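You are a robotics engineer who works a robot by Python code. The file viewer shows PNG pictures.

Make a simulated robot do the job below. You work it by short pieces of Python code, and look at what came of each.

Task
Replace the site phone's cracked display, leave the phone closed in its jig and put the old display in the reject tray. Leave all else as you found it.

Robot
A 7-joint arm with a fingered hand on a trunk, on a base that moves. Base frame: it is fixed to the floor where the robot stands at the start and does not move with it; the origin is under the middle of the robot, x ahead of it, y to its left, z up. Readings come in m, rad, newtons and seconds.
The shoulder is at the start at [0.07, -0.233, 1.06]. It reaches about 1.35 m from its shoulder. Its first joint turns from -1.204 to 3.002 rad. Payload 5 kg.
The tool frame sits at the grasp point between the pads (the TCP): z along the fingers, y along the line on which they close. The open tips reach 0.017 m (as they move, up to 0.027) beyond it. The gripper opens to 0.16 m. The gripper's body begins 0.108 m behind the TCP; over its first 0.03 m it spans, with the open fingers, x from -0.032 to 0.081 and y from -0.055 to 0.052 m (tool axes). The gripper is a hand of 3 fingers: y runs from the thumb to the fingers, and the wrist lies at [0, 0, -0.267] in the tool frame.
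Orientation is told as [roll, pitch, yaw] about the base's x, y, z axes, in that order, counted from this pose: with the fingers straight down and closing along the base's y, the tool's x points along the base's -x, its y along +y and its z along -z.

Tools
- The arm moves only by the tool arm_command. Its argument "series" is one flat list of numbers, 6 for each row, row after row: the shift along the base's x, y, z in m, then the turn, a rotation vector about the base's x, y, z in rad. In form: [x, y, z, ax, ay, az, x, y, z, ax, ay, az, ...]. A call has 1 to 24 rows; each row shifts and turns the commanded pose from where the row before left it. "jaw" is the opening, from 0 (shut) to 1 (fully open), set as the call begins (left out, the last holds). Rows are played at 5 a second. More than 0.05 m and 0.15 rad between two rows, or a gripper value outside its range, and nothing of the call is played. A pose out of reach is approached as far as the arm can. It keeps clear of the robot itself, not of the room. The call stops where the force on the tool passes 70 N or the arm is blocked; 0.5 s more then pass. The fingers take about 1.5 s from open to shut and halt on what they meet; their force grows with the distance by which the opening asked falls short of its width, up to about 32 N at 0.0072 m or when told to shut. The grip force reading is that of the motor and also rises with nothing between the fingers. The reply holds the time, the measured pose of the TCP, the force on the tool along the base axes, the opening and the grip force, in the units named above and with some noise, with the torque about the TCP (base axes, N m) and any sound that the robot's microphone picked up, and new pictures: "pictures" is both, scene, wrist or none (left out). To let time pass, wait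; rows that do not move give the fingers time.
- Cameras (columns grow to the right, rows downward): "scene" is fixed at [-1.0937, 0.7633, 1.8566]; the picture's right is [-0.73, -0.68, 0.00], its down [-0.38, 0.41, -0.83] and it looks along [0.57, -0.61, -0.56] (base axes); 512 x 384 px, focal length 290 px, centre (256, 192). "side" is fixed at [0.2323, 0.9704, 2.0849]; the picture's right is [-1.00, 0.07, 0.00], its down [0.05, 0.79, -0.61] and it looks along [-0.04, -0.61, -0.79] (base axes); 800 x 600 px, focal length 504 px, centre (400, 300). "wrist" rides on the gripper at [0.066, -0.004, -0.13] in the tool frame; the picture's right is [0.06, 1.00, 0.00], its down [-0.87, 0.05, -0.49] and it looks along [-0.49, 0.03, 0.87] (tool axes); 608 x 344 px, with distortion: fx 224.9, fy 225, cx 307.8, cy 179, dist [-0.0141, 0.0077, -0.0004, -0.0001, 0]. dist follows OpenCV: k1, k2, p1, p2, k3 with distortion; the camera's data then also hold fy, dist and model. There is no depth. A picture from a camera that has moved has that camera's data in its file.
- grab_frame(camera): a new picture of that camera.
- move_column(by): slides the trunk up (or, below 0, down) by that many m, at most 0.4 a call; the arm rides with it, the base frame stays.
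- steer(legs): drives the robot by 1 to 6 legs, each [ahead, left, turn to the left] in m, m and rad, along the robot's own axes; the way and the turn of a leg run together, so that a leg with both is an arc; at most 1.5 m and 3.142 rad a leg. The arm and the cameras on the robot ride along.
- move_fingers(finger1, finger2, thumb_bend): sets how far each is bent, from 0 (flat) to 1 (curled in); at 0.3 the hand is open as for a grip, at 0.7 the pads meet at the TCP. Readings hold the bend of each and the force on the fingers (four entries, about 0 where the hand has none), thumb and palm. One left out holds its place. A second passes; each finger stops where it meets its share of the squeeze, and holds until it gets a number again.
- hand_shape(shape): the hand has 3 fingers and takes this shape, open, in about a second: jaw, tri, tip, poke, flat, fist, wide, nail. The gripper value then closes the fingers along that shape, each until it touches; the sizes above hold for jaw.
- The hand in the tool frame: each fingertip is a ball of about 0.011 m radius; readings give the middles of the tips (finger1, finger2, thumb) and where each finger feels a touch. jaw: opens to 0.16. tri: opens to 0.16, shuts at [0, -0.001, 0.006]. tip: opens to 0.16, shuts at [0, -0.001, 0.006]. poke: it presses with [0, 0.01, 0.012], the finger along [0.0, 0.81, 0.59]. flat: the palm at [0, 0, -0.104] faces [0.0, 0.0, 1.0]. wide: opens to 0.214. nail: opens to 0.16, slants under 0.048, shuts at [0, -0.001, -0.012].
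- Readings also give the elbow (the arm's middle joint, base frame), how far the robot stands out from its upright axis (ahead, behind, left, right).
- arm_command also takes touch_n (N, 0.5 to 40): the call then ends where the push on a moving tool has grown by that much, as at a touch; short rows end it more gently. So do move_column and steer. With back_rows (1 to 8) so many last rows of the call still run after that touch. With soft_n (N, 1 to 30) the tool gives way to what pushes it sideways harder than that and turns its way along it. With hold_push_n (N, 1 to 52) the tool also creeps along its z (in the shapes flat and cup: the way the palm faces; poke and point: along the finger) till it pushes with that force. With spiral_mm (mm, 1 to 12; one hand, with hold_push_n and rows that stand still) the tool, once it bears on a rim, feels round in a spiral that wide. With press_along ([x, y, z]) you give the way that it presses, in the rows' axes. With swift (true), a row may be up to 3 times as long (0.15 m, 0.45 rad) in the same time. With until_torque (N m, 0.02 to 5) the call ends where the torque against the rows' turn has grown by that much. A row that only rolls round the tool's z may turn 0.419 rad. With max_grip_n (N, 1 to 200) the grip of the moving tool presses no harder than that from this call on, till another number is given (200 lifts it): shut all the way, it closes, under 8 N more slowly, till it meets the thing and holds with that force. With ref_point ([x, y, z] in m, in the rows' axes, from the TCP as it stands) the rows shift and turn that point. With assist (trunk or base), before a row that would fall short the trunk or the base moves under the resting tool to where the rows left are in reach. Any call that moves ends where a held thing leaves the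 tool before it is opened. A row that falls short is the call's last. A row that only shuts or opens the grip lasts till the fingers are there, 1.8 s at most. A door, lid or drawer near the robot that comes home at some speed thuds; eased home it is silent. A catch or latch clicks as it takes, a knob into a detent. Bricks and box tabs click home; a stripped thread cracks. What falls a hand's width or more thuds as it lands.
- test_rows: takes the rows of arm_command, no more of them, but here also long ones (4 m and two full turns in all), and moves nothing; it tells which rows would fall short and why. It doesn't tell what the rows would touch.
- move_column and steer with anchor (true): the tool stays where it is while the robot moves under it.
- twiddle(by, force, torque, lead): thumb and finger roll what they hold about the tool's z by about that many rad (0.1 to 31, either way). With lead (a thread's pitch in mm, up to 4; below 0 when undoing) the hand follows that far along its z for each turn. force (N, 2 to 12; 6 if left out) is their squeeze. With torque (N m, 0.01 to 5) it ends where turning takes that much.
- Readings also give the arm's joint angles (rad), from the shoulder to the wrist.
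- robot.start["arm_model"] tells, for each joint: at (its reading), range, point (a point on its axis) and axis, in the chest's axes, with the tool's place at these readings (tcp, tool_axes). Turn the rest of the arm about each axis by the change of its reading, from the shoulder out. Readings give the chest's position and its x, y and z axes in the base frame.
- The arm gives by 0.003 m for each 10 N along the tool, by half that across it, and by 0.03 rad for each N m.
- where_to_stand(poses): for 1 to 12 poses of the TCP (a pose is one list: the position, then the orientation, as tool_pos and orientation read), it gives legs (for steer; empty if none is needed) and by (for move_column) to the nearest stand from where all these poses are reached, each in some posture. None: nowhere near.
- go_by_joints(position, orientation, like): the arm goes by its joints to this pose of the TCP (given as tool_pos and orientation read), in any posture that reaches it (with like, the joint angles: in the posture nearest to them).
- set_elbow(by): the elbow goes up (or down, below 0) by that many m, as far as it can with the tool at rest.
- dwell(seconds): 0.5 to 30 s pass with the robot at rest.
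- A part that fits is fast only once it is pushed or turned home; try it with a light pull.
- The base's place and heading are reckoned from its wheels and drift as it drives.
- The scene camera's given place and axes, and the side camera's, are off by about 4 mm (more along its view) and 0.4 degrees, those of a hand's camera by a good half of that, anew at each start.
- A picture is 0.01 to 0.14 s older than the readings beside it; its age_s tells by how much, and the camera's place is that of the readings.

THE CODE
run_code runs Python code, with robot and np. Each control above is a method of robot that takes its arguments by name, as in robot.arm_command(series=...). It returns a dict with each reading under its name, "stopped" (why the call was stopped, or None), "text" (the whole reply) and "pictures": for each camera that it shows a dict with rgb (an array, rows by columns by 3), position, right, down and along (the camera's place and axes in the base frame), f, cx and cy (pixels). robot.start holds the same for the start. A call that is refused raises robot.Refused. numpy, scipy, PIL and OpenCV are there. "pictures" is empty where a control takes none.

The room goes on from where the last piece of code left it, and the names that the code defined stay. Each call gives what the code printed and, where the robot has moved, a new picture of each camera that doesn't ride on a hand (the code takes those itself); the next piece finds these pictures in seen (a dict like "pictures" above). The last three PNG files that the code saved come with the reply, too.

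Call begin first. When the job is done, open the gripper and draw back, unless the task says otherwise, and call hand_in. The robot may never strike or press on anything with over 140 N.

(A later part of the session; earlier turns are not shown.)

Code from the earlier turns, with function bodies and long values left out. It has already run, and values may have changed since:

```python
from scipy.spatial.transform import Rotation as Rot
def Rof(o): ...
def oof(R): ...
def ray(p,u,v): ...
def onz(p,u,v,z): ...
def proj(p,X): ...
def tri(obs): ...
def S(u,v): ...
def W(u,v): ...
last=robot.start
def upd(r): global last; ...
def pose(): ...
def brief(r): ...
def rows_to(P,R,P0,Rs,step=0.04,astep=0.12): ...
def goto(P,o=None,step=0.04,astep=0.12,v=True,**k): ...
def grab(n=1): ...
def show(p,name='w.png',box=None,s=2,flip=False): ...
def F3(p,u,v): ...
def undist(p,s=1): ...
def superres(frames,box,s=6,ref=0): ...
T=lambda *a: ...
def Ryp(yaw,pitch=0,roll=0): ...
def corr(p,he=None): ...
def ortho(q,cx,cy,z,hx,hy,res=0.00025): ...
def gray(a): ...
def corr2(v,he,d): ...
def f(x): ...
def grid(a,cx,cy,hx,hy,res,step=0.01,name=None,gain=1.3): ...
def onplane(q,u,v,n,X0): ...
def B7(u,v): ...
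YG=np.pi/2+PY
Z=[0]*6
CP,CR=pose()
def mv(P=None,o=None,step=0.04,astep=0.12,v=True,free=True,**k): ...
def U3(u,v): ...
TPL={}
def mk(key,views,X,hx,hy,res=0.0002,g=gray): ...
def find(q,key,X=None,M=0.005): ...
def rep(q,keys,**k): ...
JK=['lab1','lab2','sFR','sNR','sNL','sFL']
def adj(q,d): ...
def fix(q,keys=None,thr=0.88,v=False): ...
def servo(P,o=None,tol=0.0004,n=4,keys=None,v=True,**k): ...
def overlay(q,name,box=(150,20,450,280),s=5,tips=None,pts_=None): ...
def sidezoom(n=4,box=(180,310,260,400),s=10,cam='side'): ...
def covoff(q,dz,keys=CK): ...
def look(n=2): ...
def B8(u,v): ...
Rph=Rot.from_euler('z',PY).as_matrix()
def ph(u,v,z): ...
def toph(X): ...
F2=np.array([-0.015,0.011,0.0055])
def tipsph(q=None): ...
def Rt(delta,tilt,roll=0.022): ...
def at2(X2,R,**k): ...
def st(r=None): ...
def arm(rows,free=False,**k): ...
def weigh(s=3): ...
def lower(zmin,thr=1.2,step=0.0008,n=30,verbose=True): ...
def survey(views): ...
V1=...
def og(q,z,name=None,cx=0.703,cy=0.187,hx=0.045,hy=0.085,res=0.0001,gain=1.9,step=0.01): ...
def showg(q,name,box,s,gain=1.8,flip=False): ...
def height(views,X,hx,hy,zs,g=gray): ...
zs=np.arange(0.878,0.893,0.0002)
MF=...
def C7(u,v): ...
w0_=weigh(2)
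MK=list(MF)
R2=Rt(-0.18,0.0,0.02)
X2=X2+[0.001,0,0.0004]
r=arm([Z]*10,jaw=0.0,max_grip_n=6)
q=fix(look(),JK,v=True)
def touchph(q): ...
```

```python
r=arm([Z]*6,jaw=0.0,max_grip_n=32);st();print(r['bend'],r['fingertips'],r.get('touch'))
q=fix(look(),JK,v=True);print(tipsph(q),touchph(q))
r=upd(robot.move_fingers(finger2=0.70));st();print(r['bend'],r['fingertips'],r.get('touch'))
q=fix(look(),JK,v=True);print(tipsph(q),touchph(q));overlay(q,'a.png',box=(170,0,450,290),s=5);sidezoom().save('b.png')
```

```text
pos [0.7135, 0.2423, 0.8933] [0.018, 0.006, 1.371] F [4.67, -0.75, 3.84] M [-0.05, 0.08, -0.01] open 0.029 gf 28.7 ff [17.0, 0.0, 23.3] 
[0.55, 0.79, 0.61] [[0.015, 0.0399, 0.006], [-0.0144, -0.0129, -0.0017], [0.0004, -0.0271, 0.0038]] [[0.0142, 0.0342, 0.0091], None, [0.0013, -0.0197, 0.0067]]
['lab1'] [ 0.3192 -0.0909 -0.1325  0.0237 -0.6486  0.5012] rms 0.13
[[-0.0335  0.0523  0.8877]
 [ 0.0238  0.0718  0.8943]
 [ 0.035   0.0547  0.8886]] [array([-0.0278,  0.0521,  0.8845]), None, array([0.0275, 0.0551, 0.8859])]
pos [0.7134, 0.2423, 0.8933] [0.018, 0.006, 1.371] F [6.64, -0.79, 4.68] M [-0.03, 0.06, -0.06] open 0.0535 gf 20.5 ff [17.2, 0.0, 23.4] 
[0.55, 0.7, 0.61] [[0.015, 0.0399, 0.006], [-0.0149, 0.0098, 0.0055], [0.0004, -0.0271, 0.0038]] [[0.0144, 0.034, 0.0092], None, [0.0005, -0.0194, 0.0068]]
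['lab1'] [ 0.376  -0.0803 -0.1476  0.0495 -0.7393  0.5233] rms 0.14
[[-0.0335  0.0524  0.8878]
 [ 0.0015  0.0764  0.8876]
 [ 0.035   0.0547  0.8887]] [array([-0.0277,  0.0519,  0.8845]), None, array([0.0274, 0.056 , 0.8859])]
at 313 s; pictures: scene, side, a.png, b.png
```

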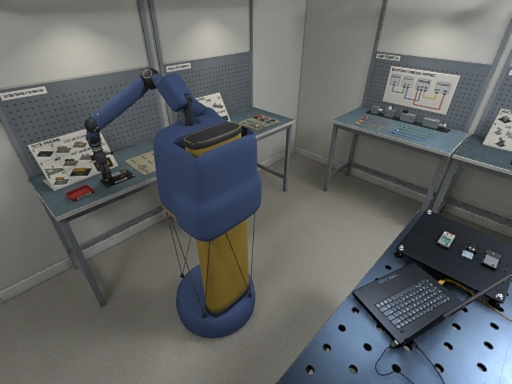

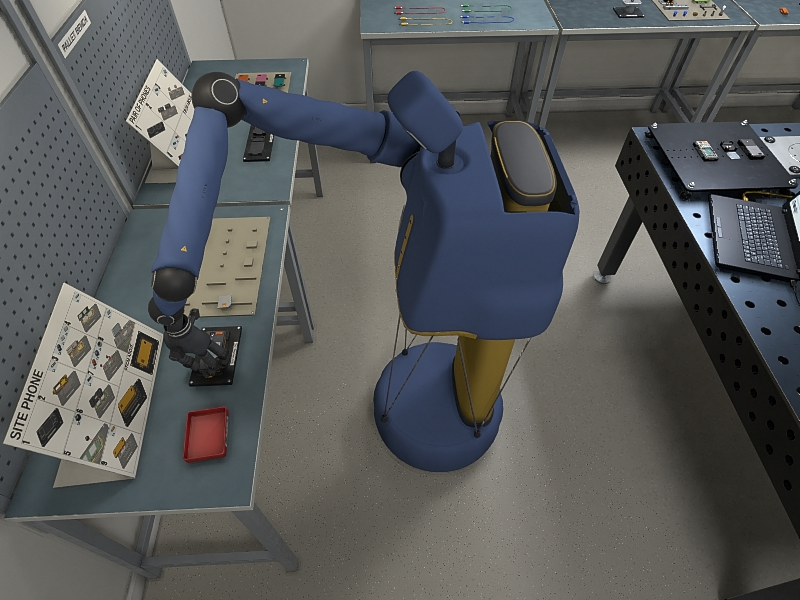

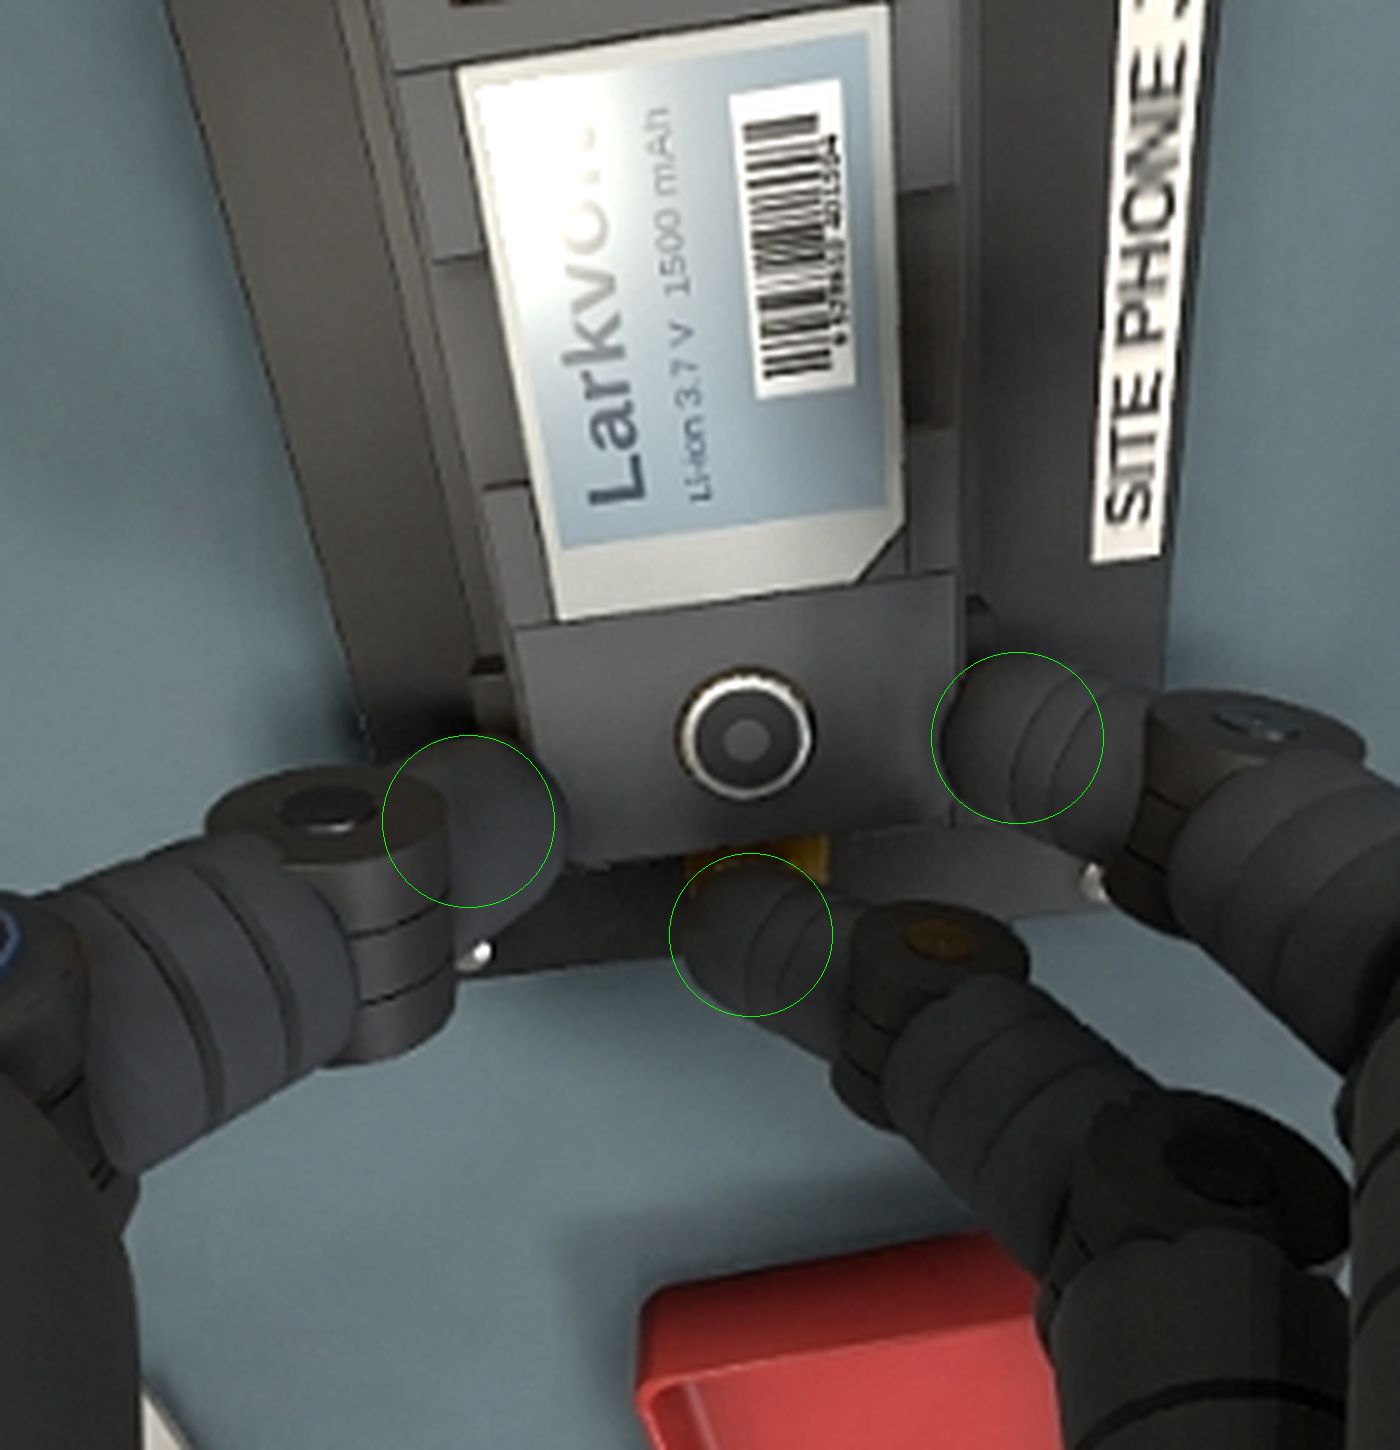

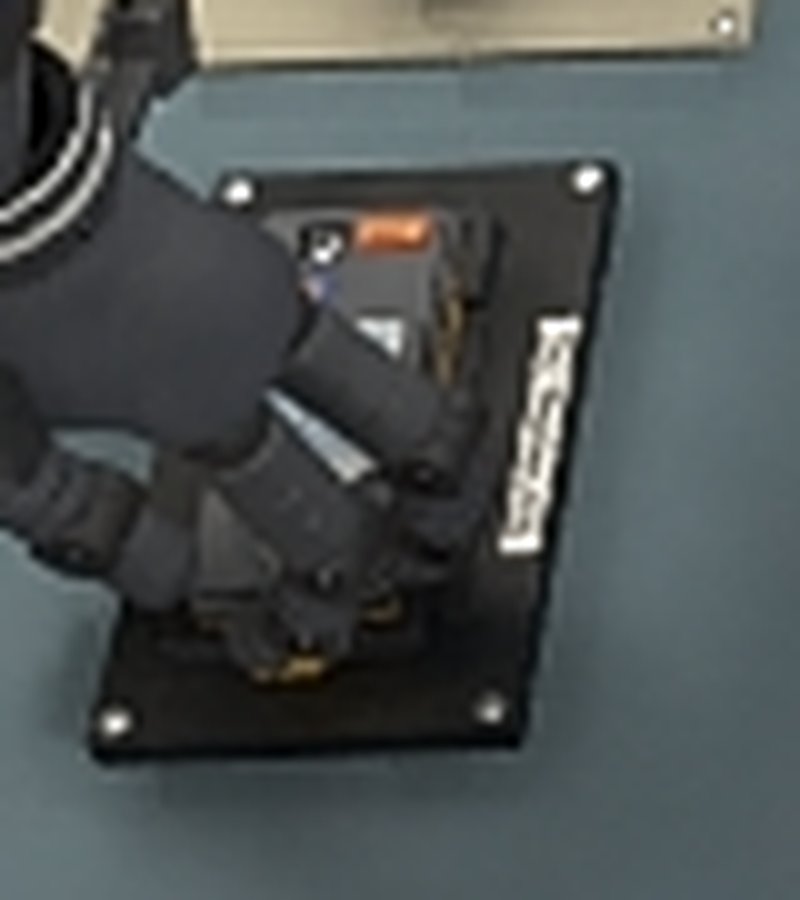

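```python
def heard(r): return [l for l in r['text'].split('\n') if l.startswith('heard')]
def rotrow(rv,pt,d=(0,0,0)):
    Rr=Rot.from_rotvec(rv).as_matrix()
    return list(pt+Rr@(CP-pt)-CP+np.array(d))+list(rv)
def rock(n,Fy=7,Fz=2,da=0.012):
    for i in range(n):
        F=np.array(last.get('mean force',last['contact_force']))
        piv=CP+CR@np.array(last['fingertips'][1])
        d=np.array([0,np.clip((F[1]-Fy)*0.00012,-0.0007,0.0007),np.clip((F[2]-Fz)*0.00015,-0.0006,0.0006)])
        r=arm([rotrow(Rph@np.array([-da,0,0]),piv,d),Z,Z,Z]);st();print('   ',r['fingertips'],r.get('touch'))
        if heard(r) or r['stopped'] or min(r['finger forces'][0],r['finger forces'][4])<8: break
rock(7)
q=fix(look(),JK,v=True);print(tipsph(q),touchph(q));rep(q,['bat','spk']);overlay(q,'a.png',box=(170,0,450,290),s=5);sidezoom().save('b.png')
```

```text
pos [0.7135, 0.2422, 0.8936] [0.017, 0.016, 1.37] F [6.45, -0.15, 2.82] M [-0.03, 0.03, -0.03] open 0.0533 gf 19.8 ff [17.4, 0.2, 22.4] 
    [[0.015, 0.0399, 0.006], [-0.0149, 0.0098, 0.0055], [0.0004, -0.0271, 0.0038]] [[0.0142, 0.0329, 0.0094], None, [0.001, -0.0193, 0.0062]]
pos [0.712, 0.242, 0.8943] [0.014, 0.023, 1.374] F [5.06, 0.56, 2.57] M [0.11, 0.02, -0.04] open 0.0531 gf 21.3 ff [15.9, 5.9, 20.5] 
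    [[0.015, 0.0399, 0.006], [-0.0149, 0.0096, 0.0069], [-0.0003, -0.0265, 0.0031]] [[0.0142, 0.0331, 0.0082], [-0.0175, 0.0075, 0.0196], [0.0002, -0.018, 0.0057]]
pos [0.7119, 0.242, 0.8944] [0.015, 0.031, 1.37] F [5.24, 0.91, 4.86] M [0.16, 0.0, -0.03] open 0.0531 gf 20.8 ff [15.5, 6.5, 20.6] 
    [[0.015, 0.0399, 0.006], [-0.0149, 0.0096, 0.0069], [-0.0003, -0.0265, 0.0031]] [[0.0141, 0.0325, 0.0077], [-0.0177, 0.0075, 0.0187], [0.0016, -0.0179, 0.0067]]
pos [0.7117, 0.2416, 0.8948] [0.004, 0.046, 1.365] F [6.87, 2.54, 3.7] M [0.17, -0.11, -0.03] open 0.053 gf 20.6 ff [14.1, 5.2, 20.8] 
    [[0.015, 0.0399, 0.006], [-0.0149, 0.0096, 0.0069], [-0.0003, -0.0265, 0.0031]] [[0.0143, 0.0325, 0.0079], [-0.019, 0.0081, 0.0191], [0.0011, -0.0174, 0.0069]]
pos [0.7136, 0.2408, 0.8965] [-0.002, 0.055, 1.372] F [6.46, 3.13, 3.3] M [0.02, -0.17, -0.11] open 0.0526 gf 18.6 ff [15.7, 0.0, 21.9] 
    [[0.015, 0.0399, 0.006], [-0.0157, 0.0113, 0.0062], [-0.0003, -0.0265, 0.0031]] [[0.014, 0.0337, 0.0078], None, [0.001, -0.0178, 0.007]]
pos [0.7119, 0.2401, 0.8993] [-0.004, 0.073, 1.37] F [6.47, 2.93, 6.06] M [-0.03, -0.11, 0.17] open 0.0408 gf 21.3 ff [13.6, 0.0, 28.4] 
    [[0.0144, 0.0339, 0.0048], [-0.0157, 0.0113, 0.0062], [-0.0002, -0.0181, 0.0016]] [[0.0117, 0.0326, 0.0142], None, [0.0037, -0.02, 0.0129]]
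pos [0.7124, 0.24, 0.8993] [0.004, 0.083, 1.374] F [1.83, 2.53, 13.05] M [0.02, -0.04, 0.06] open 0.0407 gf 22.9 ff [14.8, 0.1, 30.5] 
    [[0.0159, 0.0351, 0.0051], [-0.0157, 0.0113, 0.0062], [-0.0002, -0.0181, 0.0016]] [[0.012, 0.0322, 0.0145], None, [0.0035, -0.0198, 0.0131]]
['lab1'] [ 0.4729  0.2501 -0.1024  0.4216 -0.8202 -0.1706] rms 0.18
[[-0.0298  0.0482  0.8956]
 [-0.0008  0.0749  0.8919]
 [ 0.0255  0.0548  0.8978]] [array([-0.0264,  0.0507,  0.8859]), None, array([0.0263, 0.05  , 0.8866])]
bat(0.2,-0.1|0.44) spk(0.3,-0.1|0.80)
at 320 s; pictures: scene, side, a.png, b.png
```

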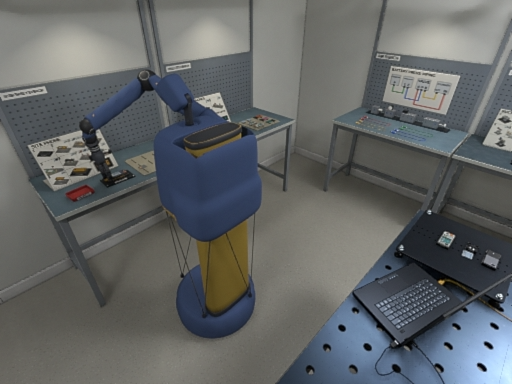

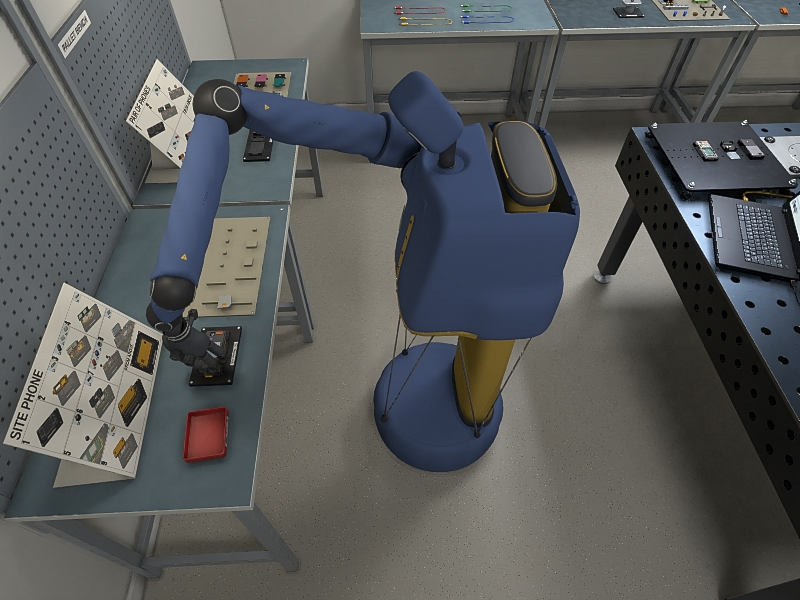

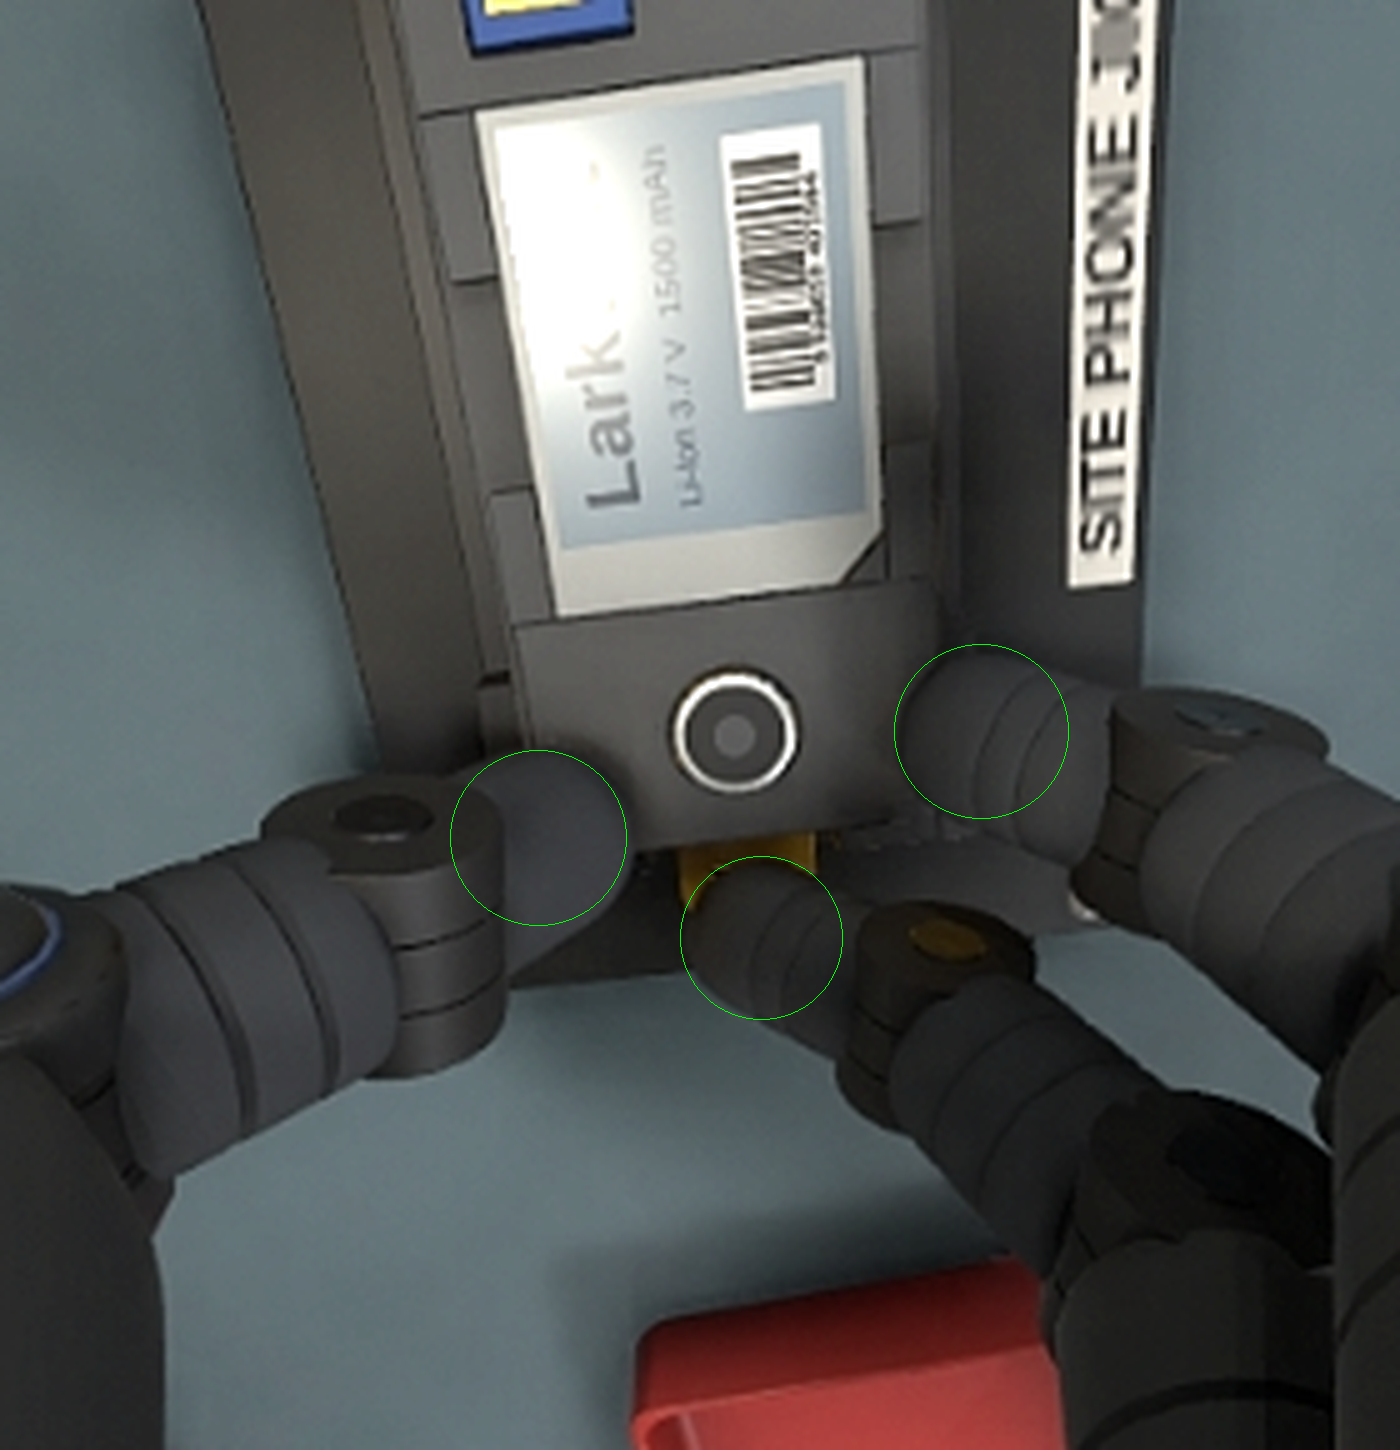

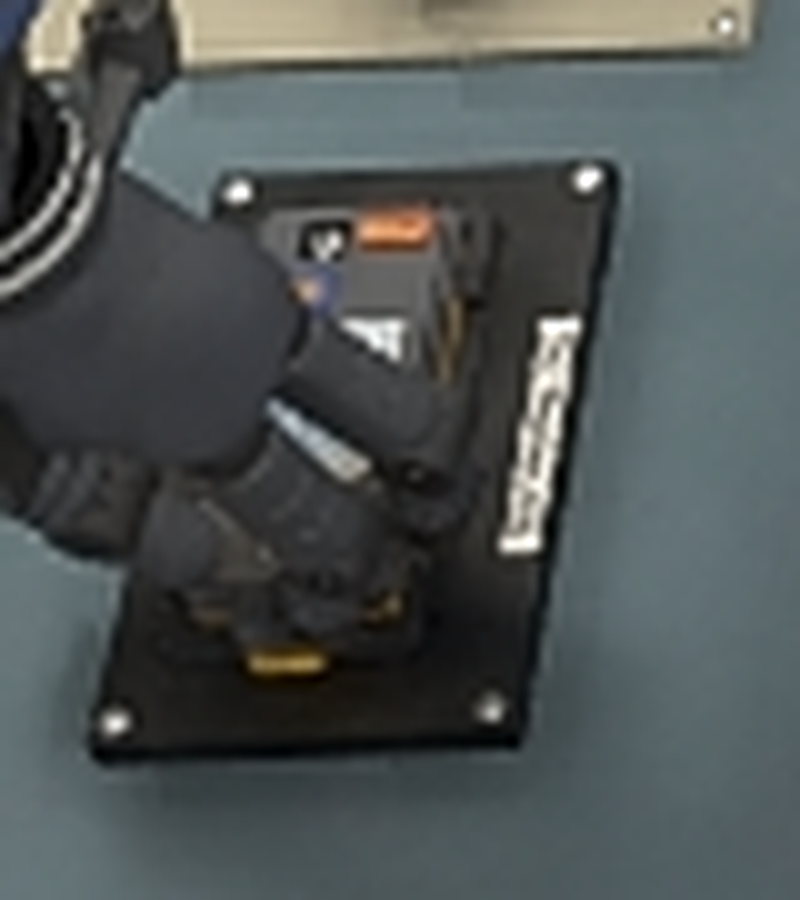

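```python
arm([[0,0.0015,0.003,0,0,0],Z],jaw=0.45);st()
mv(CP+[0,0,0.025],step=0.015,free=False,v=False)
mv([0.7036,0.1826,0.92],[0,0,YG],jaw=0.45,v=False)
q=fix(look(),JK,v=True);rep(q,MK)
mv([0.7036,0.1826,0.8872],step=0.015,v=False)
r=arm([Z]*8,jaw=0.0,max_grip_n=14);st();print(last['fingertips'],last.get('touch'))
q=fix(look(),JK,v=True);rep(q,MK);print(q['tp'],CP)
piv=ph(0,-0.063,0.869)
r=arm([[0,0,0.0008,0,0,0]]+[Z]);
for i in range(4): r=arm([rotrow(Rph@np.array([0.0145,0,0]),piv),Z]);st()
r=arm([list(Rph@np.array([0,0.0012,0]))+[0,0,0]]*4+[Z,Z]);st()
lower(CP[2]-0.003,thr=0.3,step=0.0006)
sidezoom().save('b.png')
q=fix(look(),JK,v=True);overlay(q,'a.png')
```

```text
pos [0.7114, 0.2405, 0.8989] [0.004, 0.085, 1.371] F [-1.1, 0.8, 2.3] M [0.0, -0.02, -0.02] open 0.0417 gf 0.1 ff [0.1, 0.0, 1.5] 
['lab2', 'sNR', 'sNL', 'sFL'] [ 0.4992 -0.013  -0.0207 -0.8605 -1.0551 -1.5578] rms 0.33
bat(0.1,-0.2|0.96) bar(0.1,-0.2|0.80) spk(0.2,-0.2|0.95) sim(0.0,-0.2|0.98) vib(0.0,-0.2|0.91)
pos [0.7038, 0.1832, 0.8874] [-0.002, -0.002, 1.558] F [0.64, -0.01, 0.01] M [-0.02, 0.01, 0.02] open 0.0519 gf 13.9 ff [5.4, 6.2, 12.7] 
[[0.0153, 0.0359, 0.0063], [-0.0156, 0.0359, 0.0062], [0.0003, -0.0386, 0.0037]] [[0.0146, 0.0287, 0.0055], [-0.0149, 0.0279, 0.0064], [0.0, -0.0298, 0.0044]]
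['sNL', 'sFL'] [ 0.5082 -1.0775 -0.1532 -1.1579 -0.8577 -1.1453] rms 0.53
bat(-0.3,0.2|0.92) bar(-0.3,0.1|0.78) spk(-0.3,0.1|0.93) sim(-0.3,0.3|0.96) vib(-0.3,0.2|0.81)
[0.7028 0.1838 0.8869] [0.7036 0.1826 0.8872]
pos [0.7022, 0.1831, 0.8899] [-0.001, -0.016, 1.559] F [0.7, 0.6, -1.2] M [0.04, 0.0, 0.01] open 0.0519 gf 14.3 ff [5.5, 6.1, 12.4] 
pos [0.7024, 0.1824, 0.8913] [-0.003, -0.028, 1.558] F [2.6, 1.8, -0.9] M [0.02, -0.06, -0.03] open 0.0519 gf 13.9 ff [5.2, 6.2, 12.8] 
pos [0.7024, 0.1823, 0.8917] [0.0, -0.042, 1.558] F [1.2, 1.7, -0.5] M [0.01, -0.05, 0.02] open 0.0517 gf 14.2 ff [5.3, 6.3, 12.8] 
pos [0.7026, 0.1799, 0.8923] [0.0, -0.056, 1.552] F [2.2, 0.6, -2.3] M [0.03, 0.0, 0.04] open 0.0517 gf 13.7 ff [5.1, 6.3, 12.8] 
pos [0.7021, 0.186, 0.892] [0.0, -0.054, 1.552] F [0.19, -0.29, -1.93] M [0.02, 0.0, 0.03] open 0.0517 gf 14.3 ff [5.3, 6.3, 12.8] 
0.8910 pos [0.7025, 0.1859, 0.8915] [0.0, -0.054, 1.552] F [0.19, 0.15, -1.39] M [0.02, -0.01, 0.03] open 0.0517 gf 14.6 ff [5.9, 6.3, 12.3] 
0.8904 pos [0.7031, 0.186, 0.8911] [-0.001, -0.054, 1.551] F [0.41, 0.28, -1.24] M [0.0, 0.0, 0.02] open 0.0517 gf 14.0 ff [5.9, 6.3, 12.3] 
0.8898 pos [0.7032, 0.1855, 0.8906] [-0.001, -0.054, 1.551] F [0.06, -0.03, -1.26] M [-0.04, 0.02, -0.03] open 0.0517 gf 14.8 ff [6.0, 6.2, 12.3] 
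0.8892 pos [0.7032, 0.1855, 0.8906] [-0.001, -0.054, 1.551] F [0.43, -0.34, -1.13] M [-0.03, -0.01, -0.01] open 0.0517 gf 14.1 ff [6.0, 6.2, 12.4] 
0.8886 pos [0.7021, 0.1866, 0.8912] [-0.001, -0.053, 1.551] F [1.85, 0.24, -0.82] M [-0.02, 0.0, 0.02] open 0.0517 gf 14.3 ff [5.4, 6.1, 13.6] 
['lab2', 'sNL', 'sFL'] [ 0.4421  1.1721 -1.3008 -1.662   0.1021 -0.0363] rms 0.44
at 336 s; pictures: scene, side, b.png, a.png
```

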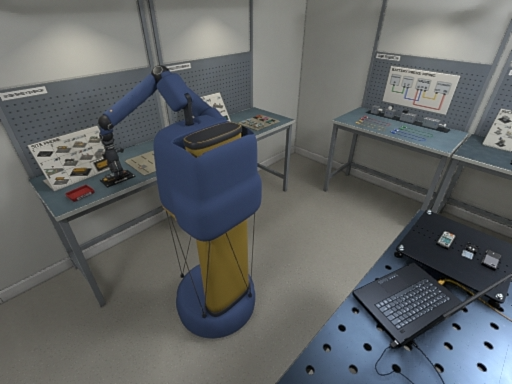

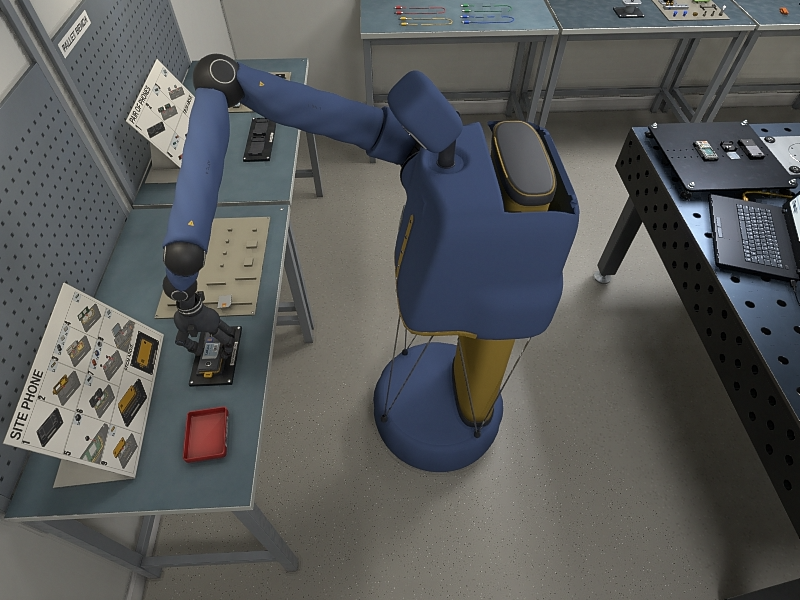

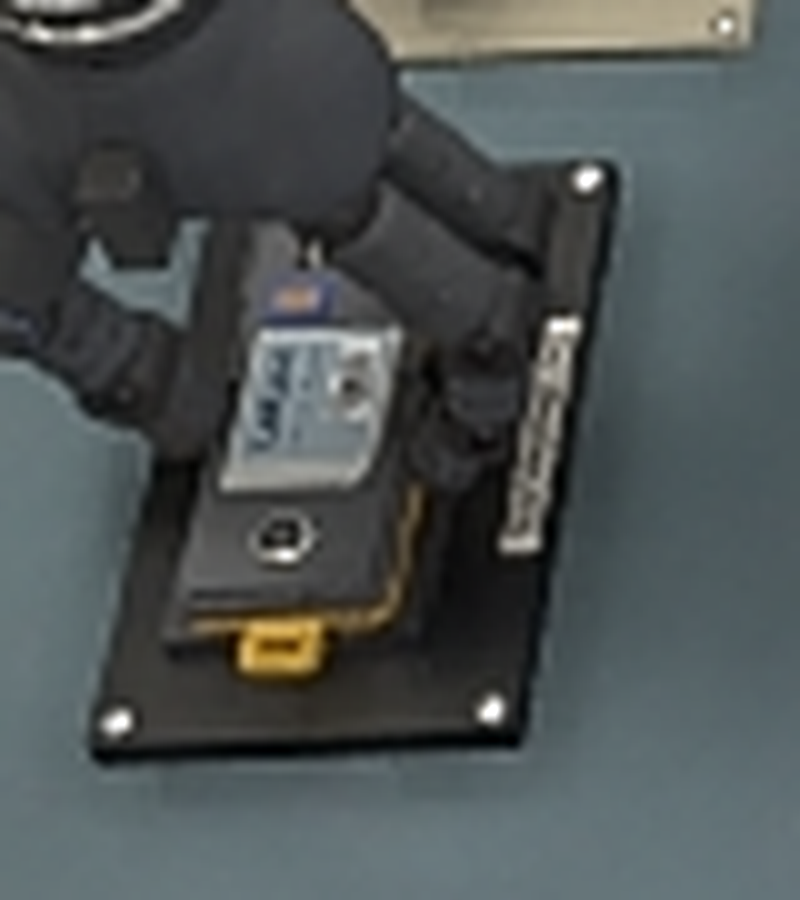

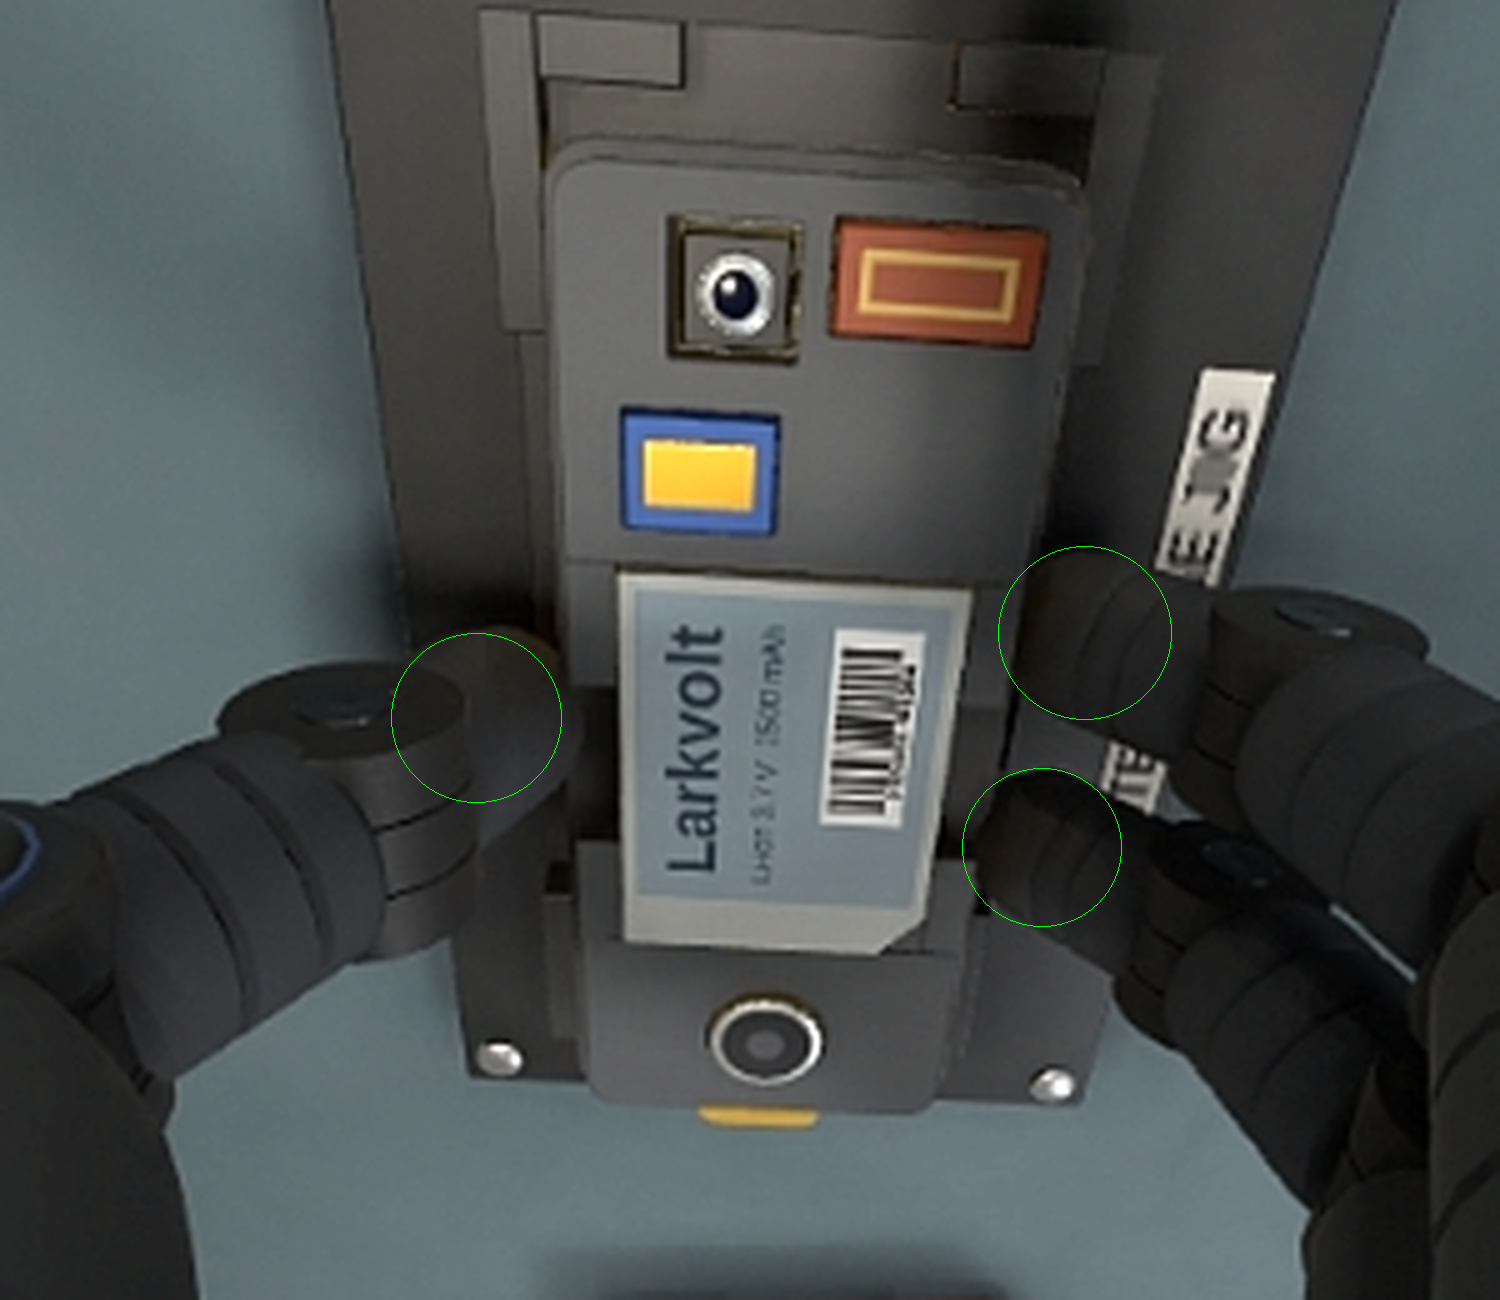

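```python
lower(CP[2]-0.002,thr=0.6,step=0.0006)
arm([Z]*3,jaw=0.43);st()
mv(CP+[0,0,0.03],step=0.015,free=False,v=False)
mv([0.7036,0.19,0.93],[0,0,YG],v=False)
qA=fix(look(),JK,v=True)
mv([0.7036,0.25,0.93],Ryp(YG,0.3),v=False)
qB=fix(look(),JK,v=True)
def find3(views,key,guess,M=0.004,it=2):
    X=np.array(guess,float)
    for i in range(it):
        ob=[];ss=[]
        for q in views:
            d,s=find(q,key,X=X,M=M);ss.append(s)
            if s>0.6: ob.append((q,*proj(q,X+np.r_[d,0])[0]))
        if len(ob)<2: return None,ss
        X,e=tri(ob)
    return X,ss
for k in MK:
    X0=TPL[k][0];v_=toph(X0)[1]
    X,ss=find3([qA,qB],k,X0+[0,0.003,(v_+0.063)*0.048])
    print(k,toph(X0),None if X is None else (X-X0)*1000,ss)
showg(qB,'a.png',(170,0,450,290),5)
```

```text
0.8880 pos [0.7023, 0.1865, 0.8907] [0.001, -0.053, 1.551] F [0.1, 0.48, 1.68] M [-0.01, 0.0, 0.0] open 0.0515 gf 14.3 ff [6.1, 6.8, 13.0] 
pos [0.7027, 0.1859, 0.8896] [0.0, -0.053, 1.55] F [-0.15, 0.09, 0.78] M [0.03, 0.01, -0.01] open 0.0685 gf 0.0 ff [0.1, 0.1, 0.0] 
['lab2', 'sNL', 'sFL'] [-0.0191 -1.3146  0.3328 -0.6559  0.7109  0.0825] rms 0.41
['lab1', 'lab2'] [ 0.6186  0.2     0.0335 -0.0254 -1.2594  0.3293] rms 0.39
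bat [0.0107 0.0016 0.8892] None [0.95, 0.16]
bar [-0.0103 -0.0028  0.8892] [0.1103 3.1996 2.1531] [0.8, 0.79]
spk [-0.0001  0.0484  0.889 ] [0.0871 3.1301 4.0971] [0.96, 0.8]
sim [ 0.0108 -0.0329  0.8886] [0.045  3.3487 1.6688] [0.99, 0.93]
vib [-0.0124 -0.053   0.8892] None [0.93, 0]
at 341 s; pictures: scene, side, a.png
```

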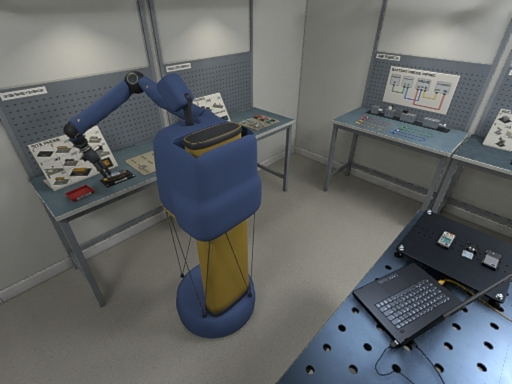

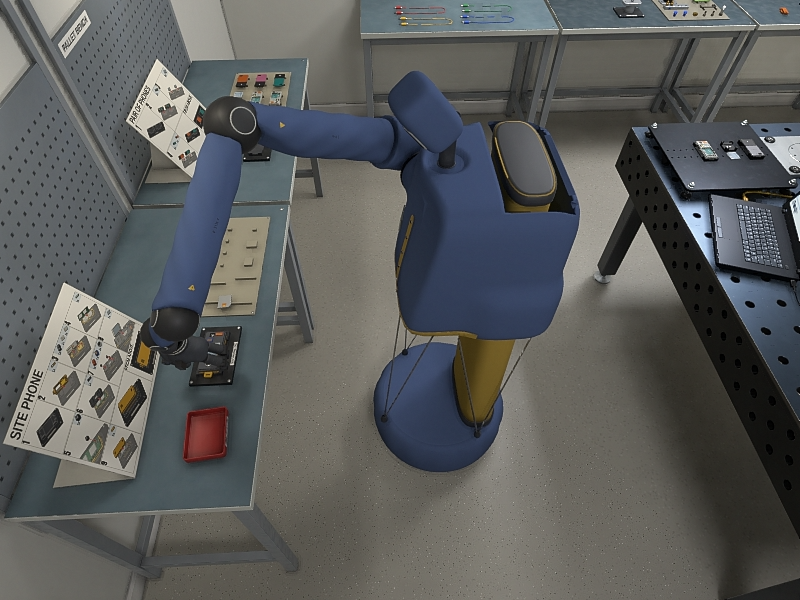

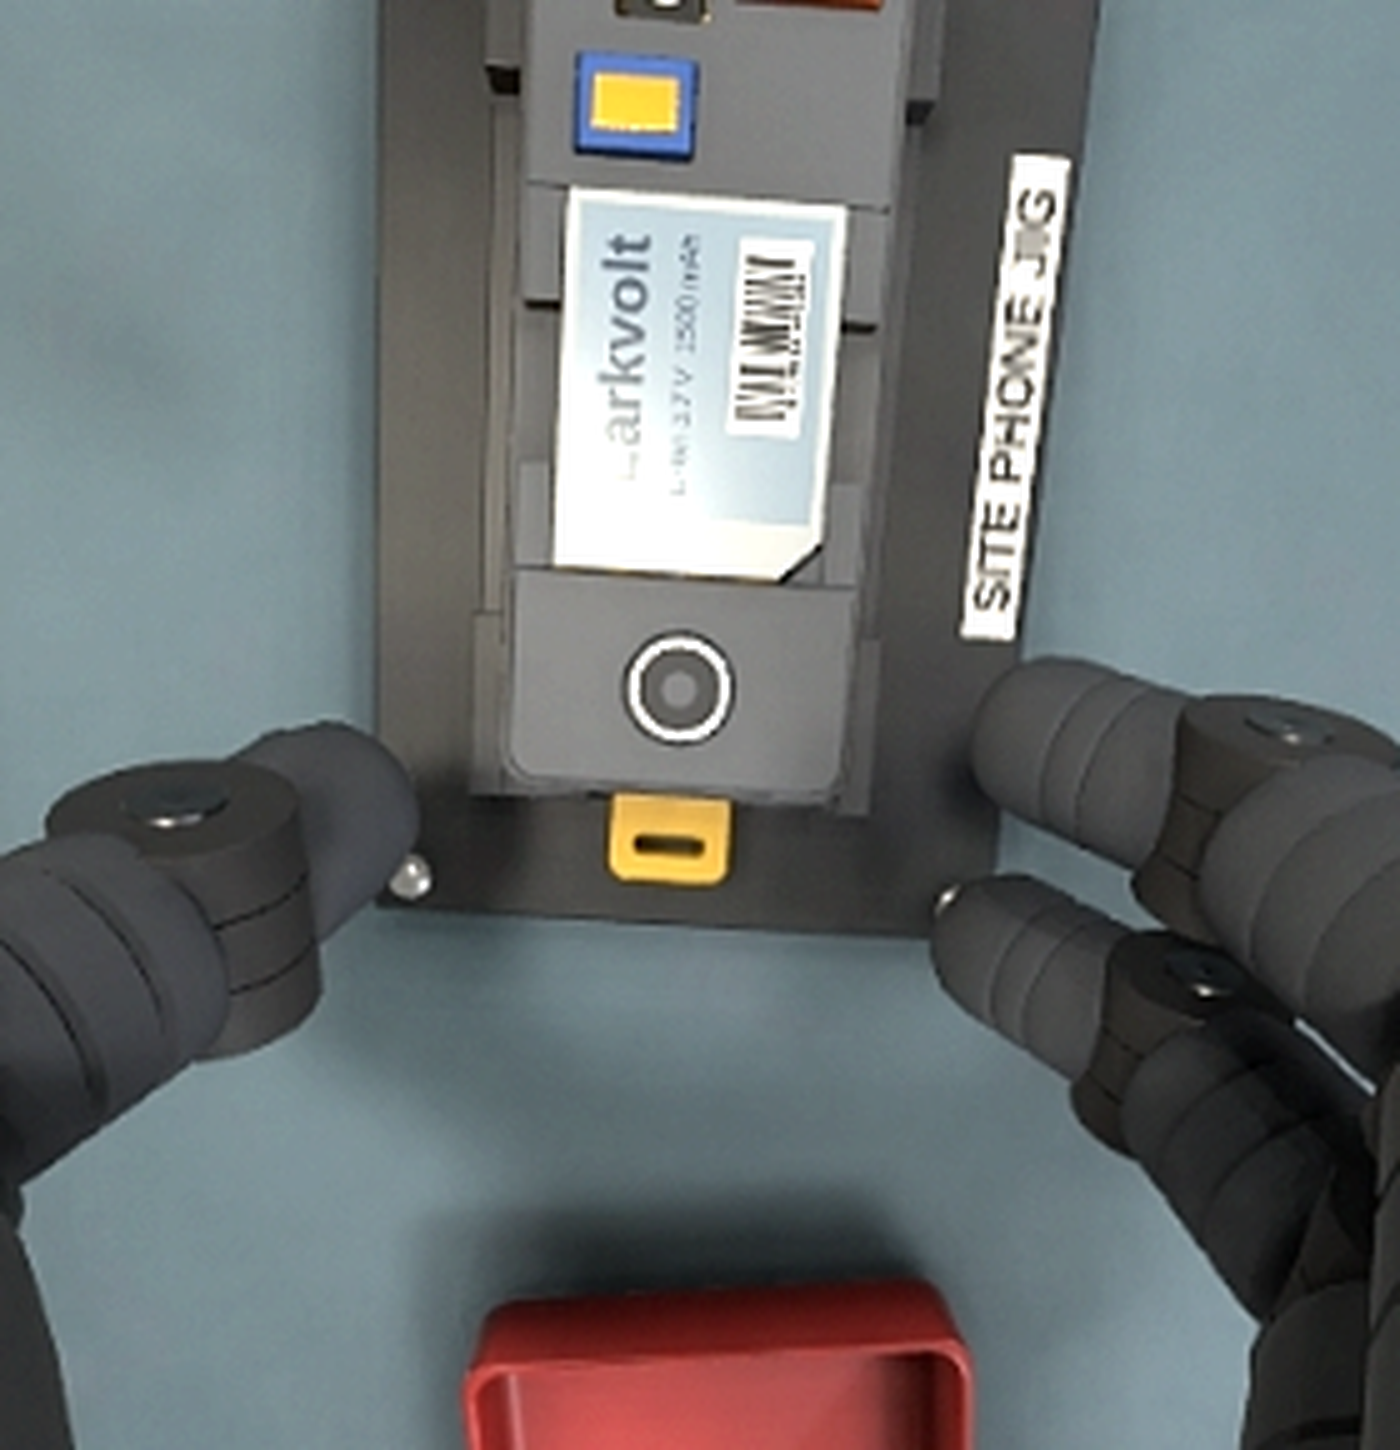

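```python
PM=(np.array([0.015,0.040,0.006])+np.array([0,-0.032,0.0048]))/2
R3=Rt(-0.18,-0.24,0.018); XM=ph(0.0008,0.0568,0.905)
for t in ([0.015,0.040,0.006],[0,-0.032,0.0048],F2): print(toph(ph(0.0008,0.0568,0.8855)+R3@(np.array(t)-PM)))
def atM(X,R,**k): return mv(np.array(X)-R@PM,R,v=False,free=False,**k)
mv(XM+[0,0,0.02]-R3@PM,R3,v=False)
r=upd(robot.move_fingers(finger1=0.53,finger2=0.53,thumb_bend=0.58))
XM[2]=0.890;atM(XM,R3,step=0.008);st()
q=fix(look(),JK,v=True);print(tipsph(),tipsph(q))
for i in range(7):
    XM=XM+[0,0,-0.0008];atM(XM,R3);r=arm([Z,Z]);print(XM[2].round(4),end=' ');st()
    if max(r['finger forces'])>0.8 or r['mean force'][2]>1.5: break
q=fix(look(),JK,v=True);print(tipsph(q),touchph(q));overlay(q,'a.png',box=(170,60,450,290),s=6)
```

```text
[-0.036   0.0559  0.8853]
[0.0376 0.0577 0.8857]
[-0.0021  0.0795  0.891 ]
pos [0.7101, 0.245, 0.8972] [0.059, -0.234, 1.371] F [0.1, -0.3, 1.0] M [-0.04, 0.02, 0.0] open 0.0691 gf 0.0 ff [0.0, 0.0, 0.1] 
['lab1'] [-0.4531 -0.0329  0.1423 -0.1885  0.8476 -0.3568] rms 0.15
[[-0.0395  0.0567  0.8899]
 [-0.0343  0.0854  0.8971]
 [ 0.0444  0.0565  0.8896]] [[-0.04    0.0567  0.8903]
 [-0.0349  0.0854  0.8976]
 [ 0.0439  0.0567  0.8902]]
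0.8892 pos [0.711, 0.2455, 0.8955] [0.059, -0.234, 1.371] F [0.07, -0.13, -0.01] M [-0.04, -0.02, -0.01] open 0.0691 gf 0.1 ff [0.1, 0.1, 0.1] 
0.8884 pos [0.7097, 0.2449, 0.8948] [0.059, -0.234, 1.371] F [0.37, 0.17, -0.23] M [0.0, 0.0, 0.02] open 0.0691 gf 0.1 ff [0.1, 0.1, 0.0] 
0.8876 pos [0.7093, 0.2452, 0.8944] [0.059, -0.234, 1.371] F [0.26, 0.34, 0.02] M [0.0, 0.0, -0.01] open 0.0691 gf 0.0 ff [0.0, 0.1, 0.1] 
0.8868 pos [0.7093, 0.2452, 0.8944] [0.059, -0.234, 1.371] F [-0.54, 0.35, -0.19] M [0.03, -0.01, -0.03] open 0.0691 gf 0.1 ff [0.1, 0.0, 0.1] 
0.886 pos [0.7092, 0.2459, 0.8932] [0.059, -0.234, 1.371] F [-0.09, 0.19, -0.15] M [-0.02, 0.02, 0.0] open 0.0691 gf 0.1 ff [0.0, 0.0, 0.1] 
0.8852 pos [0.7092, 0.2459, 0.8932] [0.059, -0.234, 1.371] F [-0.12, 0.11, 0.01] M [-0.04, -0.02, 0.01] open 0.0691 gf 0.1 ff [0.0, 0.1, 0.0] 
0.8844 pos [0.7097, 0.245, 0.8921] [0.059, -0.234, 1.371] F [0.14, -0.29, -0.25] M [-0.01, -0.02, -0.02] open 0.0691 gf 0.0 ff [0.1, 0.0, 0.0] 
['lab1'] [ 1.056  -0.897  -0.7143 -0.133  -2.2344  2.4138] rms 0.41
[[-0.04    0.0574  0.8859]
 [-0.035   0.086   0.8932]
 [ 0.0439  0.0575  0.8859]] []
at 352 s; pictures: scene, side, a.png
```

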